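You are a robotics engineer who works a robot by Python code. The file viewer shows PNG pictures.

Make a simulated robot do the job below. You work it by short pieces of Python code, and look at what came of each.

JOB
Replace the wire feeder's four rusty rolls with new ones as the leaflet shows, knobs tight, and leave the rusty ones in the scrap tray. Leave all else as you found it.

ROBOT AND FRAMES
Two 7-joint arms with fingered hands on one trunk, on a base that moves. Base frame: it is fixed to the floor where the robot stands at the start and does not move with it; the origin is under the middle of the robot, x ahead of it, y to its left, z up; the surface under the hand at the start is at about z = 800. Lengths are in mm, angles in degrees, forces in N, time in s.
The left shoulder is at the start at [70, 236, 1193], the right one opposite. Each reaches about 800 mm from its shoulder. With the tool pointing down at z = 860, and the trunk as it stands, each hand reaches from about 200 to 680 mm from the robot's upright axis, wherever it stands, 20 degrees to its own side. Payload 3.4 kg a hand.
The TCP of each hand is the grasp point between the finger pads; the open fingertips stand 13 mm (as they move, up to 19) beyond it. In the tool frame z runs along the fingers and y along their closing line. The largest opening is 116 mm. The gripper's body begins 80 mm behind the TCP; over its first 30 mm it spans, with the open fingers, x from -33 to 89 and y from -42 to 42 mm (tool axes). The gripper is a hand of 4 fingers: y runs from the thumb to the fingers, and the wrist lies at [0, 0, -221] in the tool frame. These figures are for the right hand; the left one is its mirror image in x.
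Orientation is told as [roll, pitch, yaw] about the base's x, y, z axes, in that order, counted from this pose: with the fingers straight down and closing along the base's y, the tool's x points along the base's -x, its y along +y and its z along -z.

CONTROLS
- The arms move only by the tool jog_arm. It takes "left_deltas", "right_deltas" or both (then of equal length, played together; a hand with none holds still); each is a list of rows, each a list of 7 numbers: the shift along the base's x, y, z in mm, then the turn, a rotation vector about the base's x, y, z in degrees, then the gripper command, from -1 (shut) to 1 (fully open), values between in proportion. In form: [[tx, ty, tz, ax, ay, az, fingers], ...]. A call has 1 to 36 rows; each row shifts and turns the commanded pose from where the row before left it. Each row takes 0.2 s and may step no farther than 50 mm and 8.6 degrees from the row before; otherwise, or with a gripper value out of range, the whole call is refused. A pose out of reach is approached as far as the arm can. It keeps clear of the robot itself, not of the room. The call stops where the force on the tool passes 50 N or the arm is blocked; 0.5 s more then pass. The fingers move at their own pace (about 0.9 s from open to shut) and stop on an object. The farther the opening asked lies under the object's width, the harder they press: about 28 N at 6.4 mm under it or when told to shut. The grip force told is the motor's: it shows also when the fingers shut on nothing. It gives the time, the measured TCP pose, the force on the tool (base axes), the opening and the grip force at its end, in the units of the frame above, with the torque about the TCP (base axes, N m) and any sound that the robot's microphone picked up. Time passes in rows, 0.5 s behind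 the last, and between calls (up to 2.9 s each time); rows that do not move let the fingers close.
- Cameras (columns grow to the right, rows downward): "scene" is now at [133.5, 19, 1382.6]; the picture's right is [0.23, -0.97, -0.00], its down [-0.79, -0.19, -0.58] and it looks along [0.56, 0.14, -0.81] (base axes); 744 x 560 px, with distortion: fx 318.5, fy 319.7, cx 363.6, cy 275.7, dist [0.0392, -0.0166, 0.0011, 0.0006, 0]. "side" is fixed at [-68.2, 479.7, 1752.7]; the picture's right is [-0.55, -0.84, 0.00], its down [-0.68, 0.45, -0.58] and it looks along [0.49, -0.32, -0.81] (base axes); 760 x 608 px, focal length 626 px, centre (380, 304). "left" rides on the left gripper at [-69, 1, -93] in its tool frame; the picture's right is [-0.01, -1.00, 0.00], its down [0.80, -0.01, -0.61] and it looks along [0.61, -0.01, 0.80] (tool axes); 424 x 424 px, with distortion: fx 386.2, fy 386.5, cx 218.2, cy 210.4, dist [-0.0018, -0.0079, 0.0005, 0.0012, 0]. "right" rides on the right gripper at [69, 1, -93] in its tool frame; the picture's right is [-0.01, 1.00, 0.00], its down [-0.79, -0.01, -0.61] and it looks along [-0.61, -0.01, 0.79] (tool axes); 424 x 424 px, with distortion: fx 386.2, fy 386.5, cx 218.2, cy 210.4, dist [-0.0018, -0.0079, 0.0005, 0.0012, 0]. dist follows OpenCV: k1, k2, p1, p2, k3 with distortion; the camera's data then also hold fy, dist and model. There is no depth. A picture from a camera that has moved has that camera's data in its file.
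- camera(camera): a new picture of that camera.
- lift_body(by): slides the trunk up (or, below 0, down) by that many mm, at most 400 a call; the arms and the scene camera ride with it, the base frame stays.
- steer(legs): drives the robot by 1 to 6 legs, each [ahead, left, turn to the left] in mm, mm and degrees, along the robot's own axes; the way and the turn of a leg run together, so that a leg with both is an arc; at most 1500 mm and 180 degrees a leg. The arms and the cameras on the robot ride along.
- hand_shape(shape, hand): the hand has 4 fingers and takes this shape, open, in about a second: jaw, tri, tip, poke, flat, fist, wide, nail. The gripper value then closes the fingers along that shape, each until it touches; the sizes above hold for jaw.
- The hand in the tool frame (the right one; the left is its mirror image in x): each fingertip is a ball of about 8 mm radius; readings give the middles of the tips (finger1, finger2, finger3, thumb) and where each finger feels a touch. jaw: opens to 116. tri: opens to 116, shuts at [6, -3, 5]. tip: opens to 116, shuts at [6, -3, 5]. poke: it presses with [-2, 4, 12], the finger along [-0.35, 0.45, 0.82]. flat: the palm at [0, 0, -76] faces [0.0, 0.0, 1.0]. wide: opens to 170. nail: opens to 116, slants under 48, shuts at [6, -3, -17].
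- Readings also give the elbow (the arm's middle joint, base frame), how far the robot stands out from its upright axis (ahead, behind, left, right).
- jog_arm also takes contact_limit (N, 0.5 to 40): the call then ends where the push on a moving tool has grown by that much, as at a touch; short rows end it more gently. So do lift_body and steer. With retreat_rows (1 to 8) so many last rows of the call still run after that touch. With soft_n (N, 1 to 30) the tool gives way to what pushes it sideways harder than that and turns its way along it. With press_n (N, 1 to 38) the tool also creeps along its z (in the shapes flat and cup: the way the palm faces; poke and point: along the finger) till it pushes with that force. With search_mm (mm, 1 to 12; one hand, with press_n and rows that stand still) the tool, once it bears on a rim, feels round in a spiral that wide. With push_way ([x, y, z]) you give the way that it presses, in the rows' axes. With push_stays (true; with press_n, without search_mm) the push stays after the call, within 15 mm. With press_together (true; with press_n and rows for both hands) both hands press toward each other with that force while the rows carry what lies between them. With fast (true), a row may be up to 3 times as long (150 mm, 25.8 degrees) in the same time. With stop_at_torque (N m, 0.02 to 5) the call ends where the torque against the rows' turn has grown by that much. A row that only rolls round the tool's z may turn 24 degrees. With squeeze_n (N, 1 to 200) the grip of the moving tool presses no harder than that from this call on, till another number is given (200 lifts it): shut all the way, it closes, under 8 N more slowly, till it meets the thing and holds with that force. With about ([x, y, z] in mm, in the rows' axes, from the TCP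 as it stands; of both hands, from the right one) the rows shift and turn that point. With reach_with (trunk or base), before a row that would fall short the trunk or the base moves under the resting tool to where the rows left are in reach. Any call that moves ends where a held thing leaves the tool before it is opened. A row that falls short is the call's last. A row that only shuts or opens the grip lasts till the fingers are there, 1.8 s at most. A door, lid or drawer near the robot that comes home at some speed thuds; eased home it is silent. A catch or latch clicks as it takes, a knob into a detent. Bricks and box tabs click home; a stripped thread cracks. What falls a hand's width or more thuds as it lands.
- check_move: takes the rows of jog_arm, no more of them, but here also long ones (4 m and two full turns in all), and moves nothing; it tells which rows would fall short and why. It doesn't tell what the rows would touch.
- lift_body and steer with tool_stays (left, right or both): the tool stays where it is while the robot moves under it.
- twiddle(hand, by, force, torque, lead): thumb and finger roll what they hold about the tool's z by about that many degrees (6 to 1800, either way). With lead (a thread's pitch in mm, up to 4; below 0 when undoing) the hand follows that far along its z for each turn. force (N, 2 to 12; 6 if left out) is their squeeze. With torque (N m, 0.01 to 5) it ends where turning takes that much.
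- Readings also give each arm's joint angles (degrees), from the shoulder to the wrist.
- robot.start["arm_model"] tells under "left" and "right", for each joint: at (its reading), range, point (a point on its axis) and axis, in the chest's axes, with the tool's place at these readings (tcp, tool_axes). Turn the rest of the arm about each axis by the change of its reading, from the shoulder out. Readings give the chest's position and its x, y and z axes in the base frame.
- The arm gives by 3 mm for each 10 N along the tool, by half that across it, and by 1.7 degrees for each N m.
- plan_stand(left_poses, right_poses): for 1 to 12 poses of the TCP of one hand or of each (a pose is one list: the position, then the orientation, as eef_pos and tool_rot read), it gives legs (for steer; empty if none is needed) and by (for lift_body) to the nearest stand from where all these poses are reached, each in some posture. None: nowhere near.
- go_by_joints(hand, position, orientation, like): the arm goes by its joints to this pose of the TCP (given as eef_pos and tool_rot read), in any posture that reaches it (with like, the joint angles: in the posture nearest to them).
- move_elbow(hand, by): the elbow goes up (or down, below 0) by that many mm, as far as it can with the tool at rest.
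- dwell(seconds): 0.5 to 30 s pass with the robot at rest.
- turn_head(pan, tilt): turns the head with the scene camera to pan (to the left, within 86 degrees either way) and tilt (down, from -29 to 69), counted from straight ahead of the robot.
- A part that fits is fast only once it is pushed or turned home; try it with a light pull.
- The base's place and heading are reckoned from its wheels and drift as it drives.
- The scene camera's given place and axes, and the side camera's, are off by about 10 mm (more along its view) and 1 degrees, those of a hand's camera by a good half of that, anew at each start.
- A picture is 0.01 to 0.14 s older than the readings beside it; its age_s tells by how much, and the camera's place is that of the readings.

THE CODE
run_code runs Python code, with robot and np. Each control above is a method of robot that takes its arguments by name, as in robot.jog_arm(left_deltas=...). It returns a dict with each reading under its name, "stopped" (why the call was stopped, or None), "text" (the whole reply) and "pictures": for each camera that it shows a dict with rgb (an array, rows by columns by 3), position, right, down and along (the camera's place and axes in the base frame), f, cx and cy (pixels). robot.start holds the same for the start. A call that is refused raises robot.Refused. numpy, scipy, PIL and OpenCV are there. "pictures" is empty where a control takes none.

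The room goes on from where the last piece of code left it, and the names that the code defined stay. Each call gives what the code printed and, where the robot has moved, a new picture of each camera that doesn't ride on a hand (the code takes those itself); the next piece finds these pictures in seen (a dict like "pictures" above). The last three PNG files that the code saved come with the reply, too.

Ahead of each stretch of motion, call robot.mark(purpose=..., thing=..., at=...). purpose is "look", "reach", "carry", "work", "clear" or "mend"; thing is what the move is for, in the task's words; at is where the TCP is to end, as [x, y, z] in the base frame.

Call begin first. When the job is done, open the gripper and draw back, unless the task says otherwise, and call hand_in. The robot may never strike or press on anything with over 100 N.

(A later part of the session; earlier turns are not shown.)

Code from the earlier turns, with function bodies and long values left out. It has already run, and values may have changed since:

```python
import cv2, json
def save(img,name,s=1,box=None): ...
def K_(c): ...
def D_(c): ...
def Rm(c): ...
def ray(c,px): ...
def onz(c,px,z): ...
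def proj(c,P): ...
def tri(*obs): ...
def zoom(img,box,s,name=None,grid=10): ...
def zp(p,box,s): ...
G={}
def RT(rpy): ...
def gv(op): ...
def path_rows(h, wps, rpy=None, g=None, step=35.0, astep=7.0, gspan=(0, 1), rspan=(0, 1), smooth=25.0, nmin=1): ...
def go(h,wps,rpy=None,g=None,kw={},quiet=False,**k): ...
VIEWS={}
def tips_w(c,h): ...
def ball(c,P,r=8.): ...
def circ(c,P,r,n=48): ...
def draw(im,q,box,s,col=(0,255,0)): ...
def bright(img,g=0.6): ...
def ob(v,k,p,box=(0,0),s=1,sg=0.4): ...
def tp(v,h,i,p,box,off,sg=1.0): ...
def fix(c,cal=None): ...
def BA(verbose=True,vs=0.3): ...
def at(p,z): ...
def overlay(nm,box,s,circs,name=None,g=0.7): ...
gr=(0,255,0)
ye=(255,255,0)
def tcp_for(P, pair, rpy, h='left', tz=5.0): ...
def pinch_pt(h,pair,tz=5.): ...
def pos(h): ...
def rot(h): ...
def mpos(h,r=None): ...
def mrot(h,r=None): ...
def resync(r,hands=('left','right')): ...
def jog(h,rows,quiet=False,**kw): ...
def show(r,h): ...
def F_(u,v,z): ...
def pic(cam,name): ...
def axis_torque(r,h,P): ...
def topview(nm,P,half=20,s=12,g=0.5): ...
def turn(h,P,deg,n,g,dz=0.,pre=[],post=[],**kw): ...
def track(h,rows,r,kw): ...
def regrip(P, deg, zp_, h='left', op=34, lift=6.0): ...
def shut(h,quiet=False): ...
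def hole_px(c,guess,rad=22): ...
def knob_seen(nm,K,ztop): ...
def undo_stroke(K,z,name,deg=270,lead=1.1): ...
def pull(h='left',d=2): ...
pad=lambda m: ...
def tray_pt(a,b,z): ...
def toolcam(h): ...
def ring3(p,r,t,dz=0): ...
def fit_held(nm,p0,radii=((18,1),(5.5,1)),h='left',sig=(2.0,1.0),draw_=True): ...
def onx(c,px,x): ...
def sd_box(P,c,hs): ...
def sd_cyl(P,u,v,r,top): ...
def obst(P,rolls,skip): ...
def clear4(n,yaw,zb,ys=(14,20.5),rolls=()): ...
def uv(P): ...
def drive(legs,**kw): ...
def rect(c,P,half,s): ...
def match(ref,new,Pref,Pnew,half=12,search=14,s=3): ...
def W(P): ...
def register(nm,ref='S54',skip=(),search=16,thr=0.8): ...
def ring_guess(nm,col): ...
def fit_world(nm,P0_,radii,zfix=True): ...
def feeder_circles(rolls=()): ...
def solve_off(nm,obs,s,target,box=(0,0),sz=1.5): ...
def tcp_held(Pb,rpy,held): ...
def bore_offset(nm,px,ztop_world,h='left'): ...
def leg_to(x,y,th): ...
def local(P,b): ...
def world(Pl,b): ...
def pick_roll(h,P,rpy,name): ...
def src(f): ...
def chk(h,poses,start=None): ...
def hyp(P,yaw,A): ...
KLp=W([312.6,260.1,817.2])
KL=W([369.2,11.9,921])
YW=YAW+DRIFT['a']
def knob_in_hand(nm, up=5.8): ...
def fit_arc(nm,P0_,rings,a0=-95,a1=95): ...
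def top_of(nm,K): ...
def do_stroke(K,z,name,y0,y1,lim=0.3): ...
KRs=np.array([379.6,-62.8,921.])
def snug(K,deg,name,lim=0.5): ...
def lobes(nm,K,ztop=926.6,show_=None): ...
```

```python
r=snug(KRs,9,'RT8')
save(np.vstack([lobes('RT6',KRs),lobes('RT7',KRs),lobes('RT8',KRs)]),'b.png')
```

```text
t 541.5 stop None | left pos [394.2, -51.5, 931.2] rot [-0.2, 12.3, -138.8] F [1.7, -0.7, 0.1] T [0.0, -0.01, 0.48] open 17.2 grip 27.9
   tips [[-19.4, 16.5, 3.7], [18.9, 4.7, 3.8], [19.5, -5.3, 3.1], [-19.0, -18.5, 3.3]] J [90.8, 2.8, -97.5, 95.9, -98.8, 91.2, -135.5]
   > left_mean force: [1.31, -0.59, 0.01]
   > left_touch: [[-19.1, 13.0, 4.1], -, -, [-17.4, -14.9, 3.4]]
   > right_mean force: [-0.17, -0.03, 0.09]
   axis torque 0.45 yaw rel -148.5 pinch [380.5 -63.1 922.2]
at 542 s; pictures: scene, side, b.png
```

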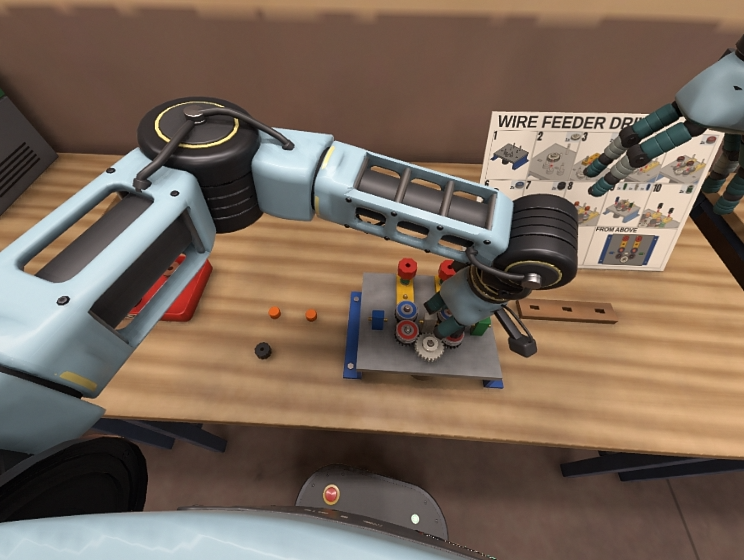

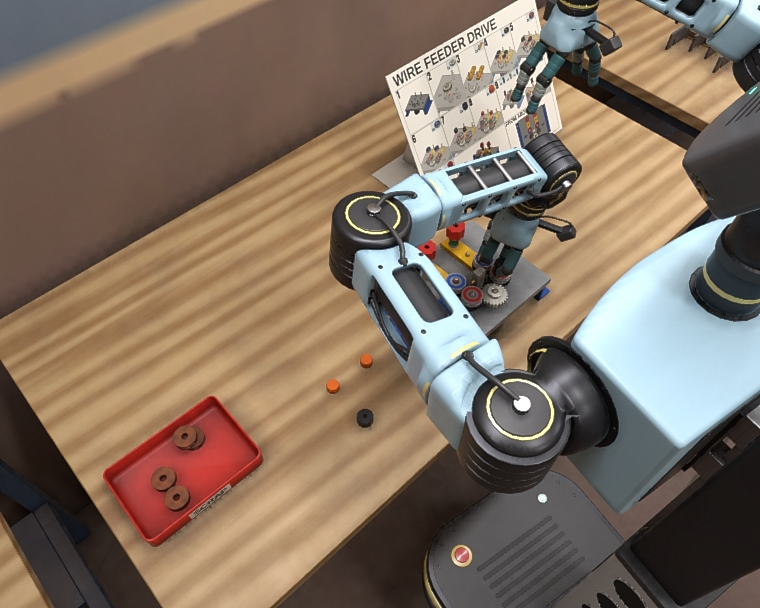

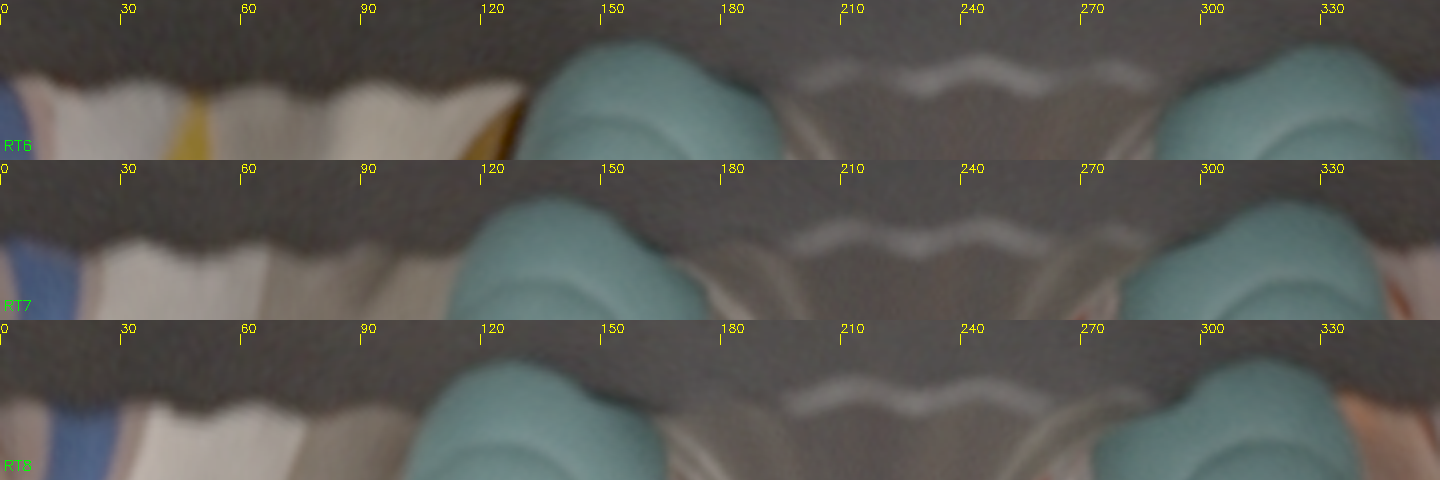

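```python
robot.mark(purpose='clear',thing='right black knob',at=(pos('left')+[0,0,25]).tolist())
r=jog('left',[[0,0,0,0,0,0,gv(34)]],quiet=True)
pic('left','RT9')
rpy=[0,12,30];Ph=tcp_for(at(KLp,848),-19,rpy)
robot.mark(purpose='reach',thing='left black knob',at=tcp_for(at(KLp,816.5),-19,rpy).tolist())
p=pos('left')
r=go('left',[at(p,985),(Ph[0]+10,Ph[1]-40,960),at(Ph,900),Ph],rpy,gv(34),step=28,astep=7.3,smooth=35,rspan=(0.07,0.95))
pic('left','L99');print(knob_seen('L99',KLp,823.5),KLp)
overlay('L99',(0,0,424,424),2,[(at(KLp,823.5),13,gr),(at(KLp,823.5),3,gr),(at(KLp,801),13,ye)],'a.png')
save(np.vstack([lobes('RT8',KRs),lobes('RT9',KRs)]),'b.png')
```

```text
t 550.9 stop None | left pos [295.9, 246.1, 856.0] rot [0.0, 11.8, 29.5] F [1.4, 0.0, 0.7] T [-0.01, -0.01, -0.02] open 34.9 grip 0.0
   tips [[-19.4, 24.9, 4.7], [19.3, 25.2, 3.8], [18.9, -24.8, 4.7], [-18.6, -24.8, 4.0]] J [75.2, 77.5, -99.0, 131.3, -96.2, 75.9, -7.2]
   err [ 0.6 -1.1 -0.8] est [295.5 246.9 856.6]
(array([310.6, 255.7, 823. ]), array([310.9, 255.8, 823.5]), array([202.7, 102.3]), np.int32(321)) [310.5 255.9 817.2]
at 551 s; pictures: scene, side, a.png, b.png
```

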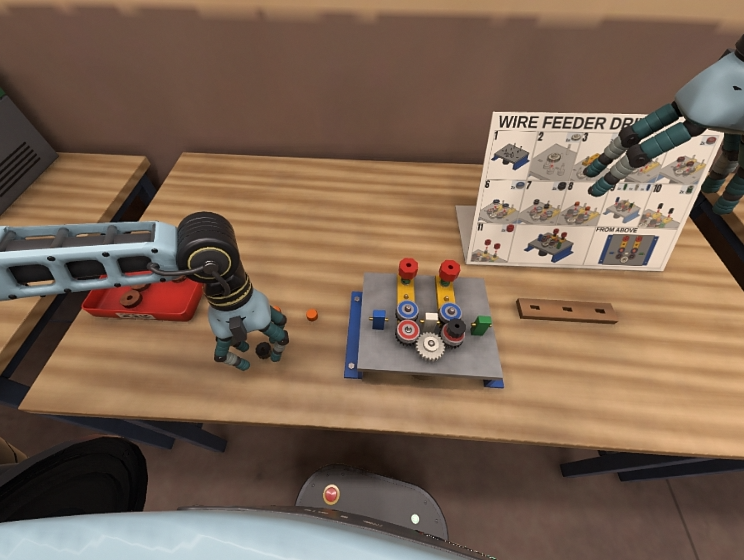

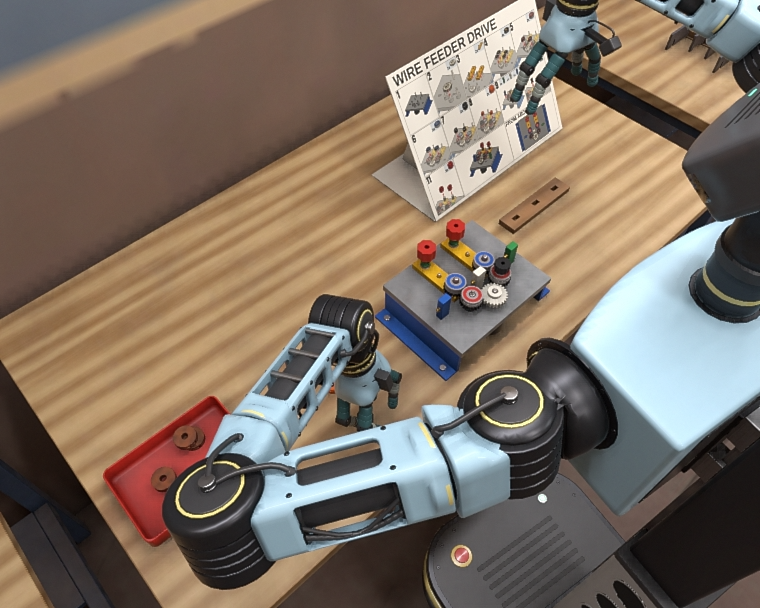

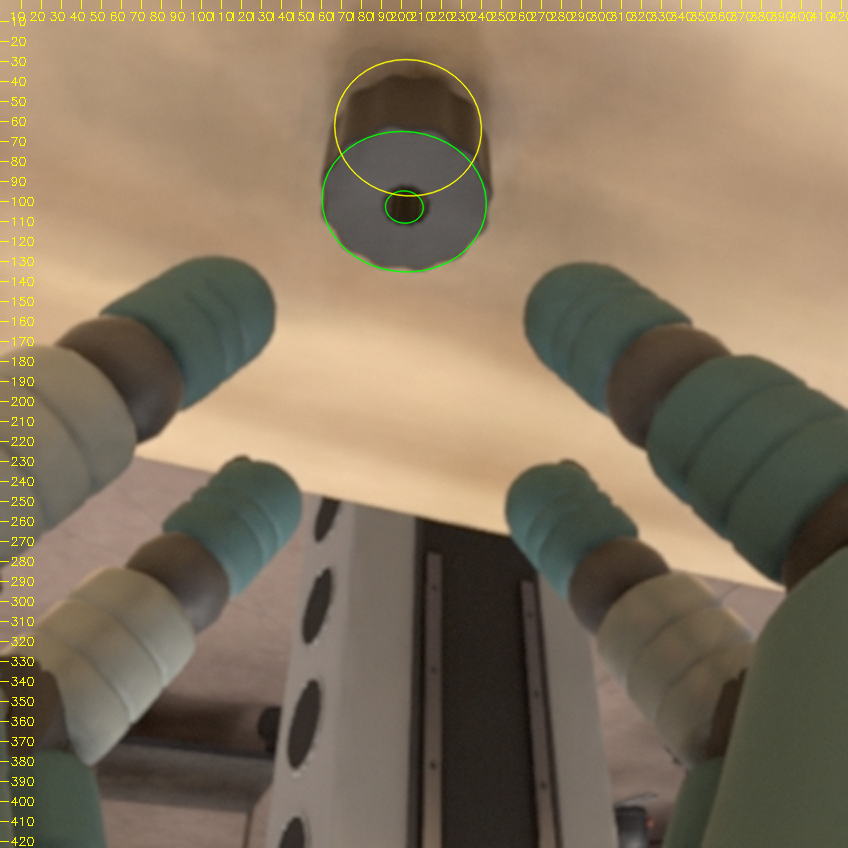

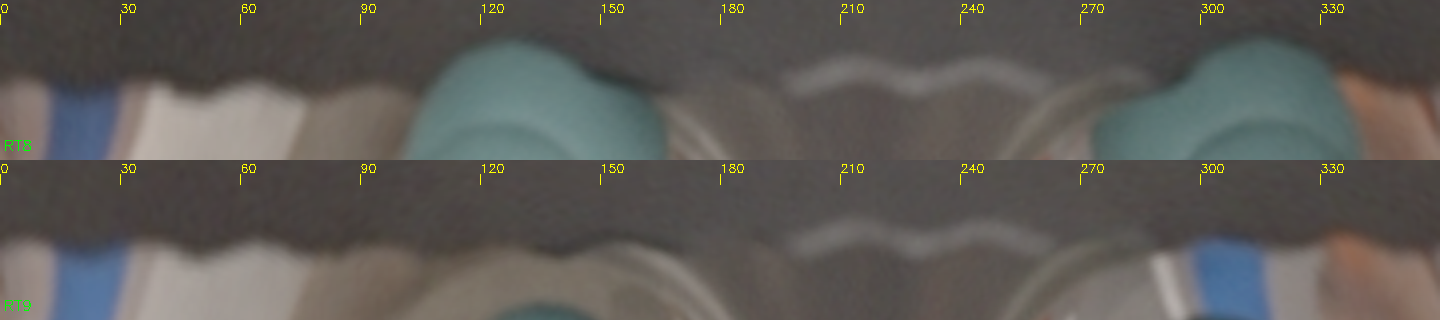

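```python
Kp=at(knob_seen('L99',KLp,823.0)[1],816.4);print(Kp)
r=go('left',[tcp_for(at(Kp,830),-19,rpy),tcp_for(Kp,-19,rpy)],rpy,step=11,smooth=6)
pic('left','L100');s_=knob_seen('L100',Kp,823.3);print(s_,pinch_pt('left',-19))
assert np.linalg.norm(s_[2]-[198,169])<8
r=shut('left')
pic('left','L101');print(knob_seen('L101',Kp,823.3),pinch_pt('left',-19))
save(np.hstack([bright(VIEWS[n]['rgb'],.6)[60:240,110:290] for n in ('L100','L101','L93')]),'a.png',3)
```

```text
[310.6 255.7 816.4]
t 552.1 stop None | left pos [296.2, 246.9, 825.0] rot [0.2, 12.1, 30.0] F [0.6, -0.5, 0.7] T [-0.01, 0.0, -0.02] open 34.9 grip 0.0
   tips [[-19.4, 24.9, 4.7], [19.3, 25.2, 3.8], [18.9, -24.8, 4.7], [-18.6, -24.8, 4.0]] J [75.6, 75.2, -105.2, 128.3, -99.4, 71.0, -6.8]
   err [ 0.8  0.  -0.2] est [295.6 246.9 825.2]
(array([310.8, 255.4, 821. ]), array([312.7, 256.3, 823.3]), array([200.7, 167.2]), np.int32(402)) [310.8 255.7 816.3]
t 554.4 stop None | left pos [296.1, 246.9, 825.0] rot [0.2, 12.0, 30.0] F [-0.2, 0.1, -0.2] T [-0.01, 0.02, -0.01] open 16.9 grip 28.1
   tips [[-19.4, 17.9, 4.2], [19.3, 5.7, 3.7], [18.7, -2.6, 3.8], [-18.0, -18.0, 3.0]] J [75.6, 75.2, -105.2, 128.3, -99.4, 71.0, -6.8]
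   > left_mean force: [0.06, 0.35, 0.5]
   > left_touch: [[-19.4, 13.4, 3.7], -, -, [-17.7, -14.9, 3.2]]
   > right_mean force: [0.18, 0.01, 0.05]
(array([310.4, 256.2, 821.4]), array([312. , 257. , 823.3]), array([196.9, 168.5]), np.int32(398)) [311.  255.7 816.3]
at 554 s; pictures: scene, side, a.png
```

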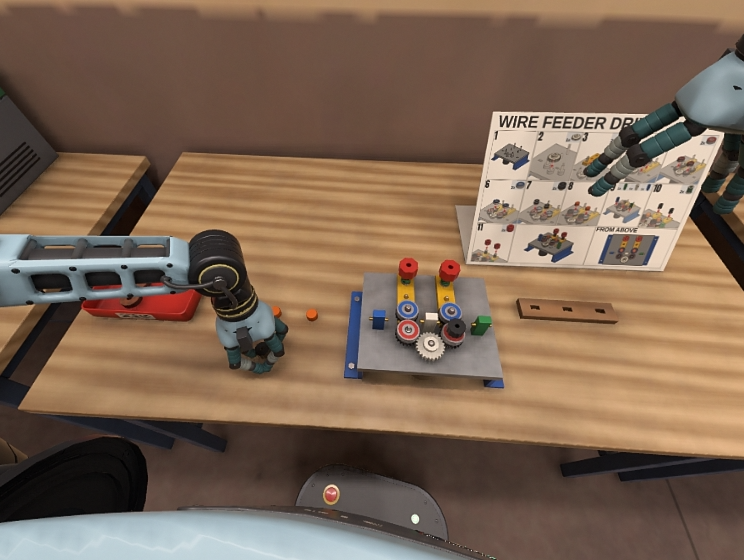

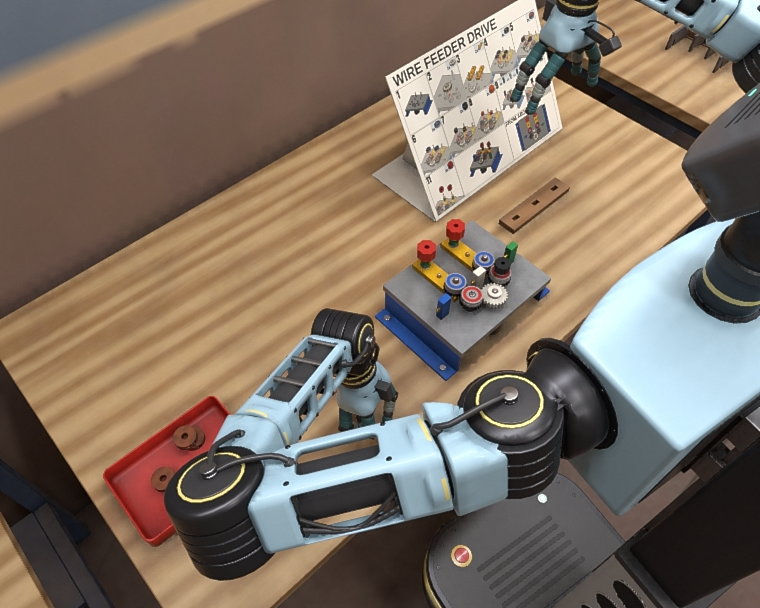

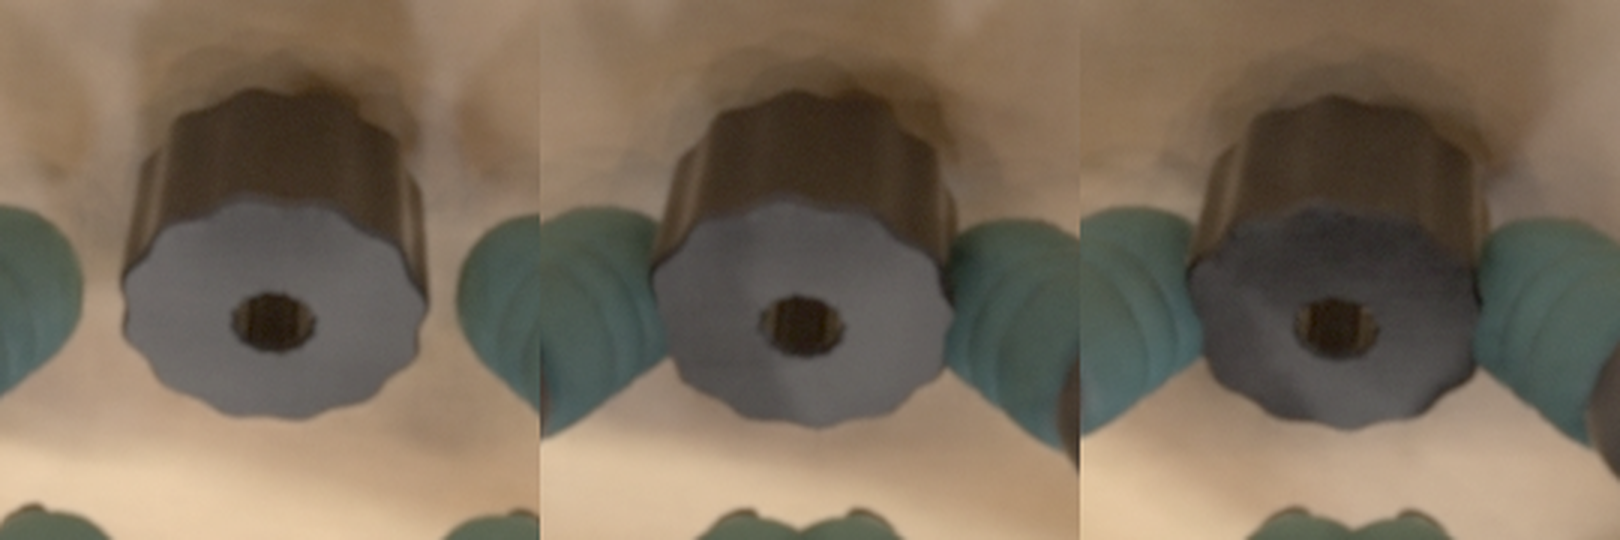

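```python
kh,px=knob_in_hand('L101',6.9);print(kh)
rpy=[0,12,YW+150]
Pt=at(KL,947)-RT(rpy)@kh
robot.mark(purpose='carry',thing='left black knob to its stud',at=(at(KL,923)-RT(rpy)@kh).tolist())
p=pos('left')
r=go('left',[at(p,900),(p[0]+12,p[1]-30,980),(Pt[0]-14,Pt[1]+45,982),Pt],rpy,step=26,astep=7.3,smooth=40,rspan=(0.06,0.94))
pic('left','L102');print(knob_in_hand('L102',6.9))
q=fit_arc('L102',at(KL,904.7),((15.8,0),(10,0),(18,-11.5)));print(q,KL)
overlay('L102',(50,0,350,250),4,feeder_circles()+[(q,15.8,ye)],'a.png')
```

```text
[-20.4   0.6   4.7]
t 560.4 stop None | left pos [385.2, 2.0, 956.5] rot [0.0, 11.9, 159.3] F [0.1, 0.0, -0.3] T [-0.01, -0.02, 0.02] open 16.9 grip 28.0
   tips [[-19.4, 17.9, 4.2], [19.3, 5.7, 3.7], [18.7, -2.6, 3.8], [-18.0, -18.0, 3.0]] J [92.4, 24.5, -94.6, 118.1, -101.5, 82.3, 163.9]
   > left_touch: [[-18.8, 13.9, 4.2], -, -, [-17.8, -13.7, 2.6]]
   err [-1.1  0.   0.7] est [386.   2. 956.]
(array([-20.7,   0.7,   4.6]), array([196.6, 167.5]))
[368.    8.1 904.7] [368.3   8.  921. ]
at 560 s; pictures: scene, side, a.png
```

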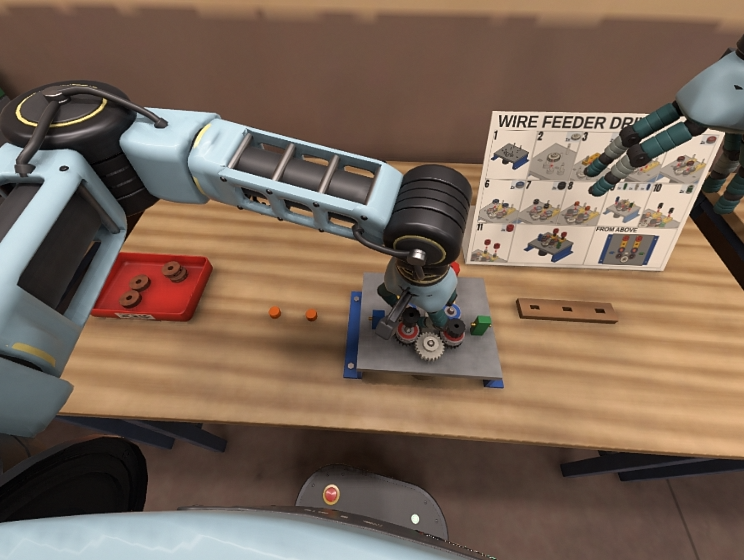

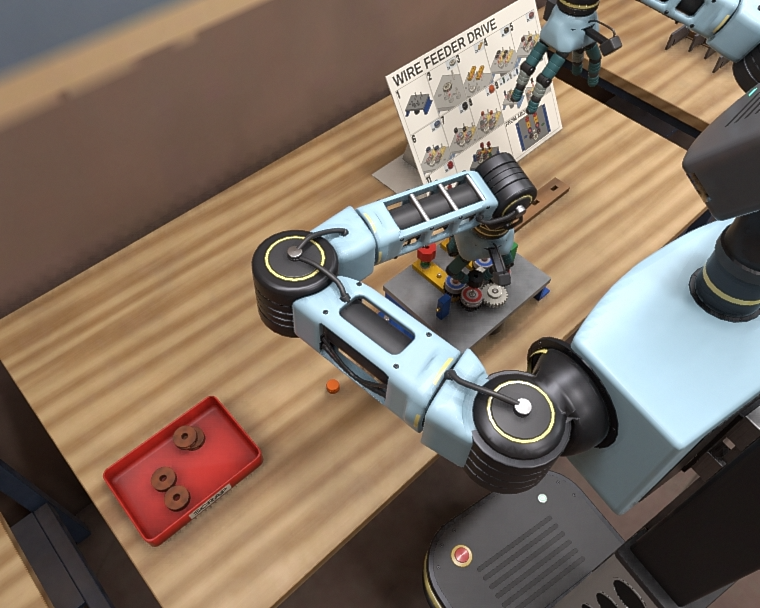

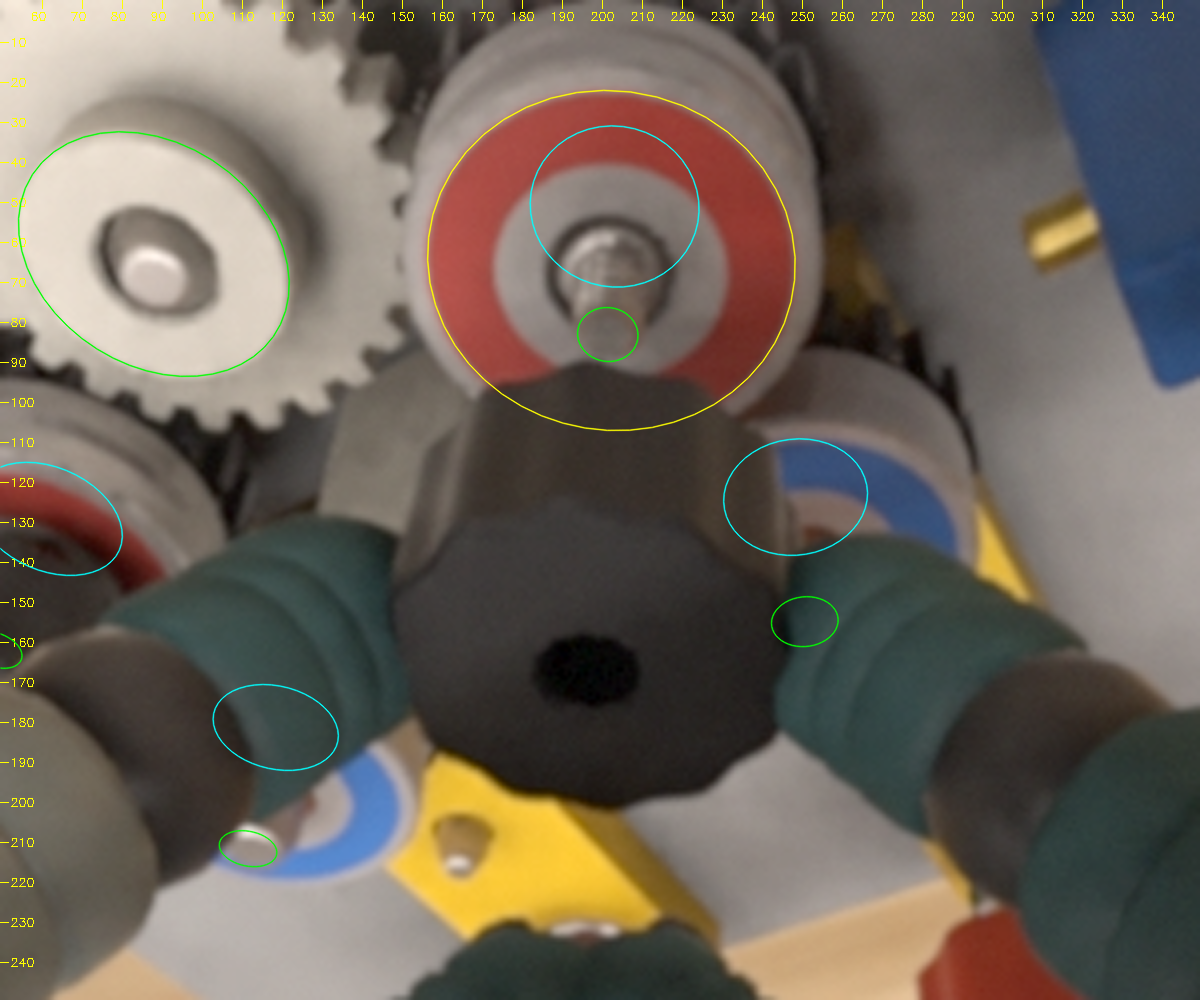

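```python
KLs=np.array([368.1,8.05,921.]);kh=np.array([-20.5,0.8,4.7])
P=at(KLs,931.5)-RT(rot('left'))@kh;d=P-pos('left');print(d)
rows=[[d[0]*.6,d[1]*.6,d[2]*.4,0,0,0,-1],[d[0]*.4,d[1]*.4,d[2]*.35,0,0,0,-1],[0,0,d[2]*.25,0,0,0,-1]]+[[0,0,-1.1,0,0,0,-1]]*9
r=jog('left',rows,contact_limit=6)
print('pinch',pinch_pt('left',-19))
pic('left','L103');top_of('L103',KLs)
save(bright(VIEWS['L103']['rgb'],.6)[0:230,100:300],'a.png',3)
```

```text
[  0.2   0.1 -15.7]
t 563.0 stop stopped in row 10 (left hand): the force on the tool changed by as much as was asked; the commanded pose now lies on the row's line, as far along as the tool got | left pos [385.9, 2.3, 935.3] rot [0.0, 11.8, 159.3] F [-0.2, -0.4, 1.4] T [0.05, 0.03, 0.03] open 16.7 grip 27.7
   tips [[-19.4, 17.9, 4.2], [19.3, 5.7, 3.7], [18.7, -2.6, 3.8], [-18.0, -18.0, 3.0]] J [90.5, 24.4, -96.5, 117.6, -104.2, 80.8, 164.0]
   > left_touch: [[-18.6, 12.4, 4.1], -, -, [-18.1, -13.2, 3.1]]
   > stopped in row 10 (left hand): the force on the tool changed by as much as was asked; the commanded pose now lies on the row's line, as far along as the tool got
   err [-0.4  0.2  4.8] est [386.2   2.2 935.3]
pinch [369.7   8.3 926.5]
L103 roll [366.8   7.9 904.7] knob [367.3   9.1 934.6] px [198.6 168.6] pinch [369.7   8.3 926.5]
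at 563 s; pictures: scene, side, a.png
```

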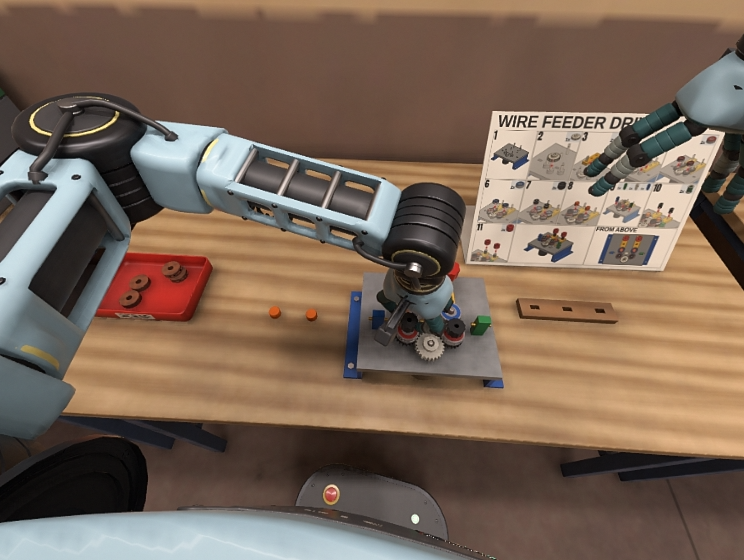

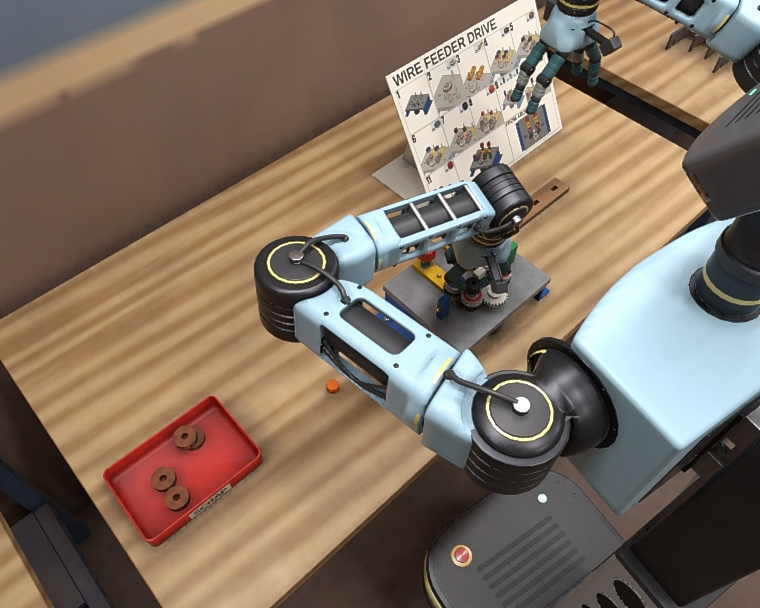

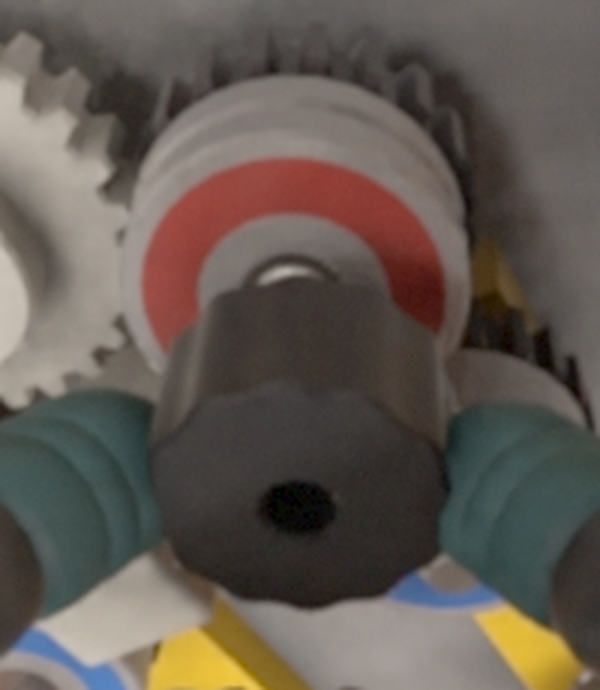

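```python
robot.mark(purpose='work',thing='left black knob onto its stud',at=(pos('left')-[0,0,5]).tolist())
rows=[[-0.25,-0.65,0.3,0,0,0,-1],[-0.2,-0.55,0,0,0,0,-1]]+[[0,0,-0.9,0,0,0,-1]]*8
r=jog('left',rows,contact_limit=6)
print('pinch',pinch_pt('left',-19))
pic('left','L104');top_of('L104',KLs)
save(np.hstack([bright(VIEWS[n]['rgb'],.6)[0:230,100:300] for n in ('L103','L104','L97')]),'a.png',3)
```

```text
t 565.9 stop stopped in row 10 (left hand): the force on the tool changed by as much as was asked; the commanded pose now lies on the row's line, as far along as the tool got | left pos [384.7, 1.5, 932.7] rot [0.0, 11.8, 159.4] F [-1.7, -0.7, 2.2] T [-0.06, 0.07, 0.01] open 16.8 grip 28.3
   tips [[-19.4, 17.9, 4.2], [19.3, 5.7, 3.7], [18.7, -2.6, 3.8], [-18.0, -19.1, 1.9]] J [89.9, 24.0, -96.8, 117.2, -104.8, 80.4, 164.2]
   > left_touch: [[-19.8, 13.4, 3.7], -, -, [-18.8, -14.4, 3.0]]
   > stopped in row 10 (left hand): the force on the tool changed by as much as was asked; the commanded pose now lies on the row's line, as far along as the tool got
   err [-1.   0.5  4.3] est [385.5   1.1 932.7]
pinch [369.    7.3 923.9]
L104 roll [367.3   8.2 904.7] knob [367.2   8.  931.4] px [199.3 168.7] pinch [369.    7.3 923.9]
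at 566 s; pictures: scene, side, a.png
```

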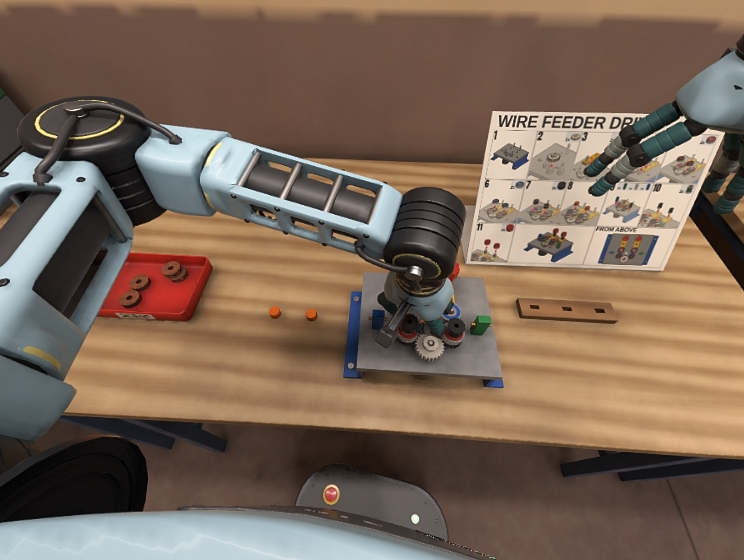

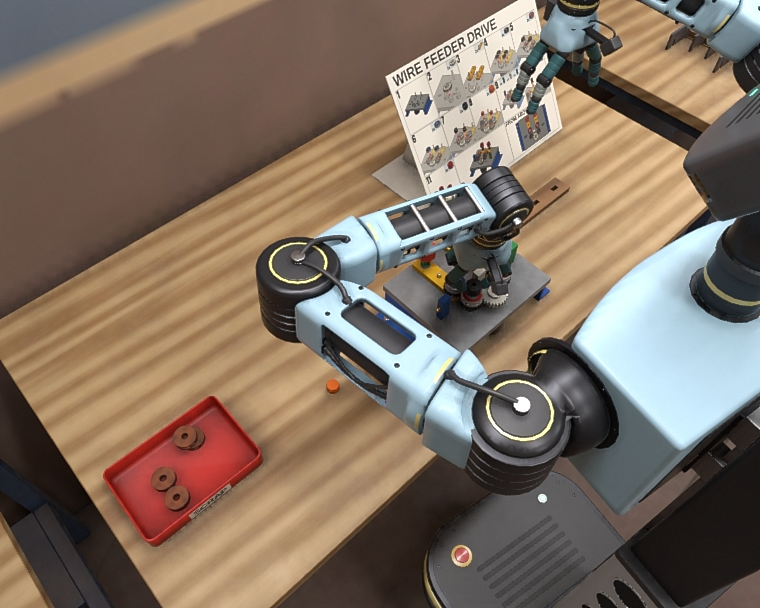

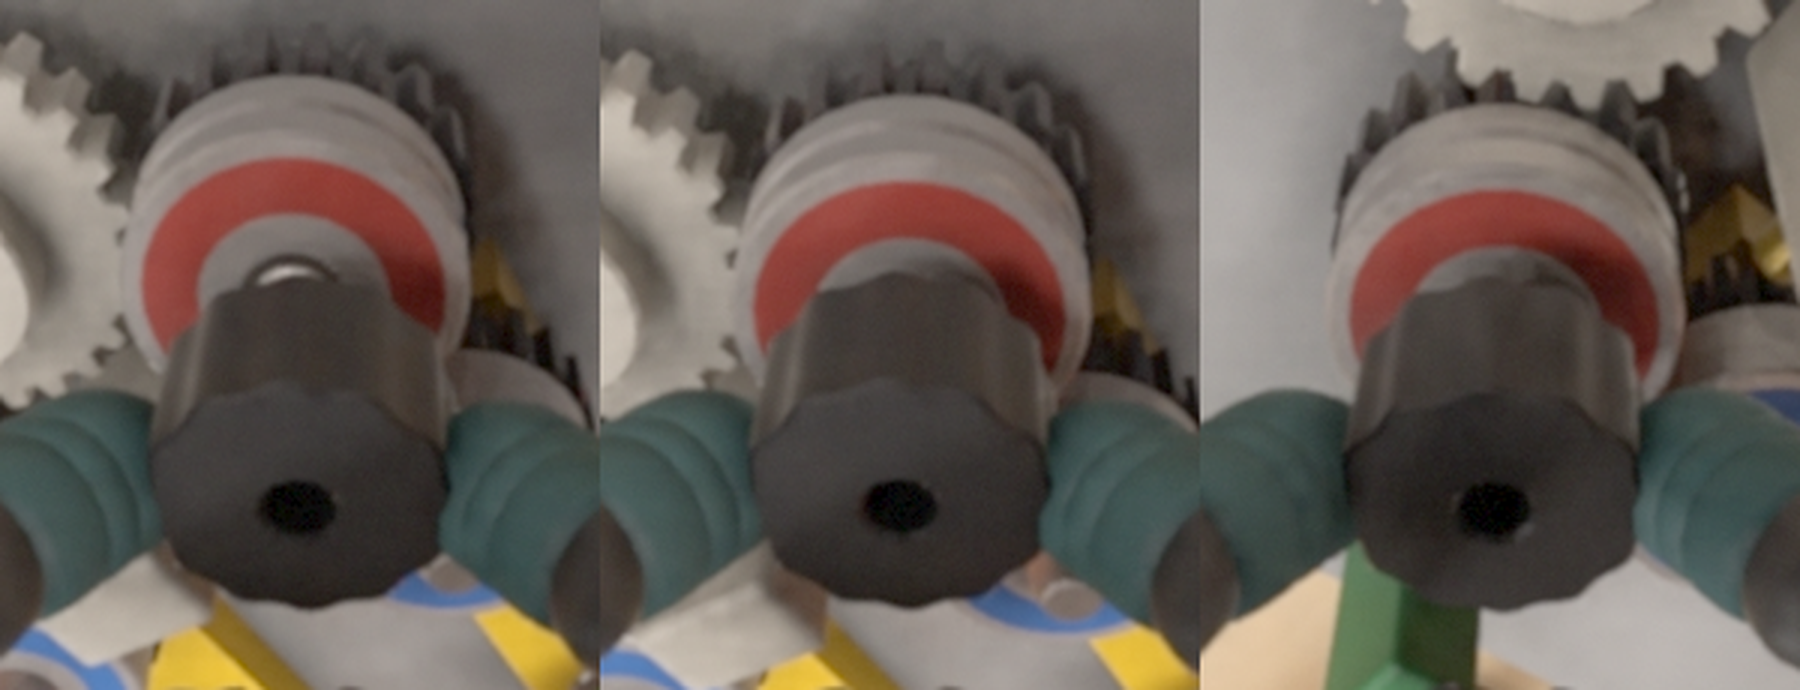

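```python
KLs=np.array([367.5,7.9,921.])
robot.mark(purpose='work',thing='screw the left black knob tight',at=(pos('left')-[0,0,3]).tolist())
r=turn('left',KLs,-270,33,-1,dz=-1.3,stop_at_torque=0.4)
pic('left','LT1b');top_of('LT1b',KLs)
save(np.hstack([bright(VIEWS[n]['rgb'],.6)[0:230,100:300] for n in ('L104','LT1b')]),'a.png',3)
```

```text
t 573.1 stop None | left pos [375.5, 25.5, 931.7] rot [-0.1, 11.9, -110.5] F [1.2, -0.6, -2.0] T [0.01, -0.05, 0.04] open 16.7 grip 28.1
   tips [[-19.4, 17.9, 4.2], [19.3, 5.7, 3.7], [18.7, -2.6, 3.8], [-18.0, -19.1, 1.9]] J [91.4, 16.4, -98.6, 108.6, -95.2, 93.0, -108.2]
   > left_touch: [[-19.6, 12.9, 5.0], -, -, [-18.2, -14.8, 2.7]]
   axis torque 0.01 yaw rel -119.8 pinch [368.4   9.3 922.7]
LT1b roll [367.2   7.2 904.7] knob [367.5   7.1 929.9] px [199.6 166.6] pinch [368.4   9.3 922.7]
at 573 s; pictures: scene, side, a.png
```

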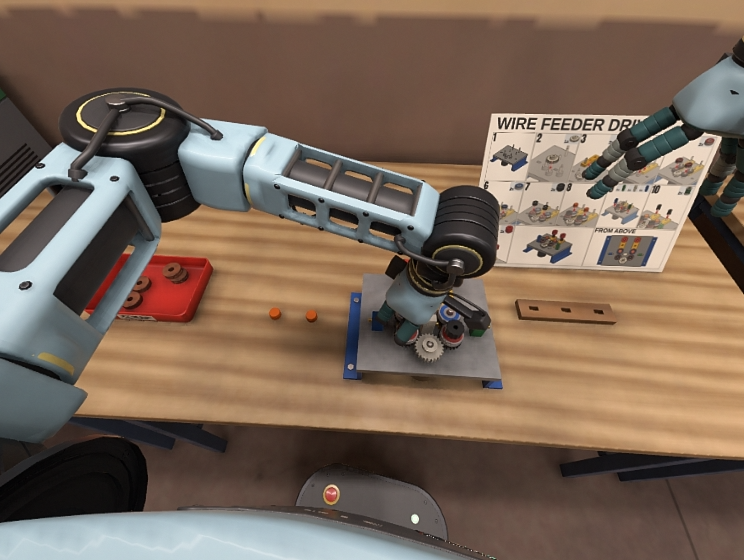

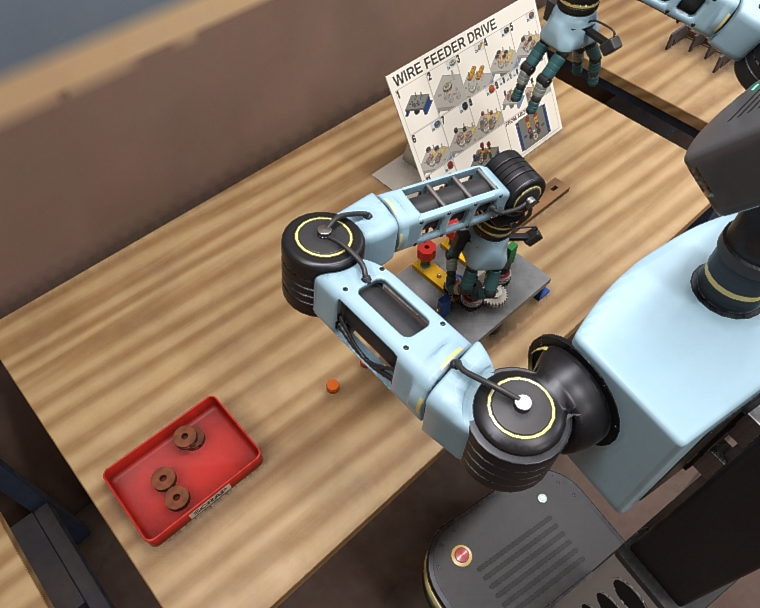

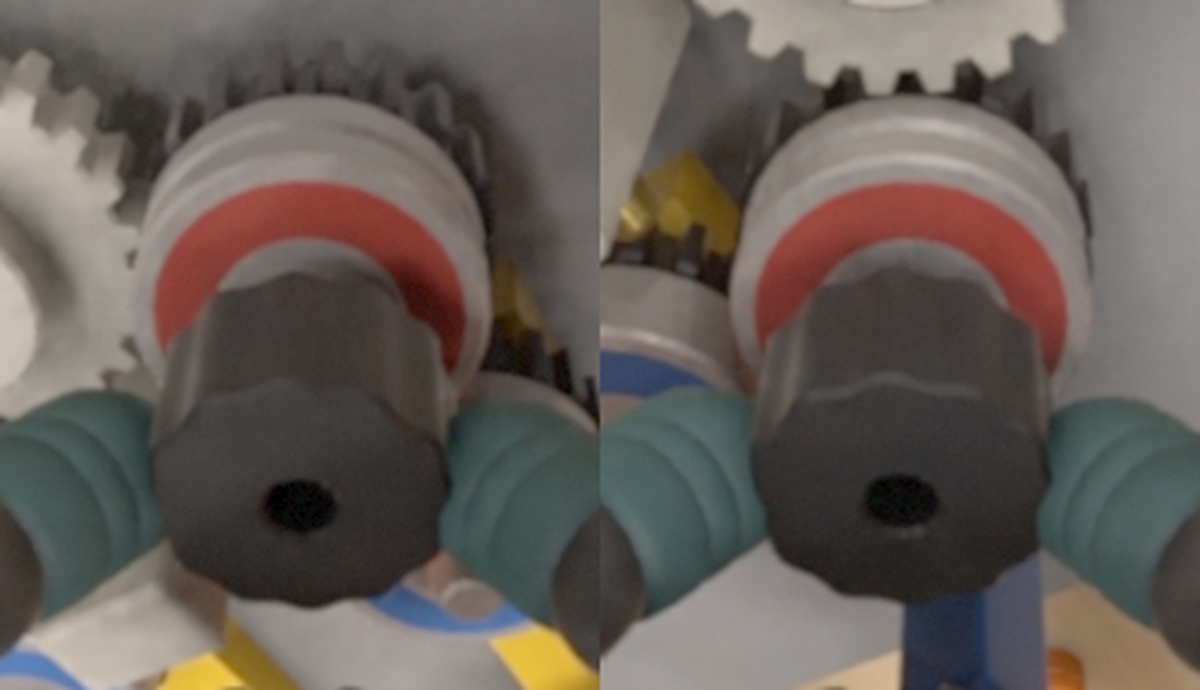

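```python
def do_stroke(K,z,name,y0,y1,lim=0.3):
    cur=rot('left')[2]-YW;cur=(cur+180)%360-180
    if cur>y0+10: cur-=360
    regrip(K,y0-cur,z)
    pic('left',name+'a');top_of(name+'a',K)
    shut('left',True)
    deg=y1-y0;n=int(np.ceil(abs(deg)/8.58))
    r=turn('left',K,deg,n,-1,dz=deg/360,stop_at_torque=lim)
    pic('left',name+'b');top_of(name+'b',K)
    return r
r=chk('left',[(tcp_for(at(KLs,922),-19,[0,12,YW+y]),[0,12,YW+y]) for y in (-140,-162)])
assert 'every row is in reach' in r['text']
r=do_stroke(KLs,923.2,'LT2',150,-158)
if not r['stopped'] and np.linalg.norm(r['left_force'])<7: r=do_stroke(KLs,922.5,'LT3',150,-158)
save(np.hstack([bright(VIEWS[n]['rgb'],.6)[0:230,100:300] for n in ('LT2a','LT2b','LT3a','LT3b') if n in VIEWS]),'a.png',2)
```

```text
every row is in reach
left fingertips at the last pose, as now bent (base frame): [[376.0, -8.0, 924.0], [403.0, 20.0, 931.0], [399.0, 28.0, 931.0], [360.0, 25.0, 925.0]]
LT2a roll [367.1   8.2 904.7] knob [367.    8.1 930.2] px [199.4 170.2] pinch [367.6   7.9 923.5]
t 588.7 stop None | left pos [382.0, 17.9, 933.1] rot [-0.1, 12.0, -148.7] F [4.1, 1.3, -0.3] T [0.07, -0.07, 0.07] open 15.0 grip 27.9
   tips [[-18.8, 19.2, 5.2], [18.7, 6.0, 4.2], [19.1, -2.8, 4.3], [-19.2, -17.9, 3.8]] J [92.3, 18.1, -100.9, 113.3, -102.0, 87.2, -142.5]
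   > left_touch: [[-19.2, 14.2, 3.7], -, -, [-18.8, -12.9, 4.9]]
   axis torque 0.05 yaw rel -157.7 pinch [367.4   8.2 922.7]
LT2b roll [366.9   7.3 904.7] knob [367.    7.1 929.3] px [196.7 169.3] pinch [367.4   8.2 922.7]
LT3a roll [366.9   8.7 904.7] knob [366.8   8.5 929.1] px [201.3 168.4] pinch [367.7   7.7 922.5]
t 604.4 stop None | left pos [383.5, 16.9, 930.6] rot [-0.4, 11.7, -148.9] F [3.4, 1.6, -0.1] T [0.02, -0.09, 0.03] open 16.7 grip 28.2
   tips [[-18.6, 18.5, 4.3], [19.3, 5.4, 2.5], [18.8, -5.4, 3.5], [-18.6, -17.8, 2.6]] J [91.6, 18.0, -100.3, 112.6, -101.9, 87.6, -143.3]
   > left_touch: [[-18.4, 13.2, 3.2], -, -, [-19.1, -14.0, 3.4]]
   axis torque 0.03 yaw rel -157.9 pinch [368.    8.  921.5]
LT3b roll [367.    7.7 904.7] knob [367.1   7.5 928.2] px [199.6 168.9] pinch [368.    8.  921.5]
at 604 s; pictures: scene, side, a.png
```

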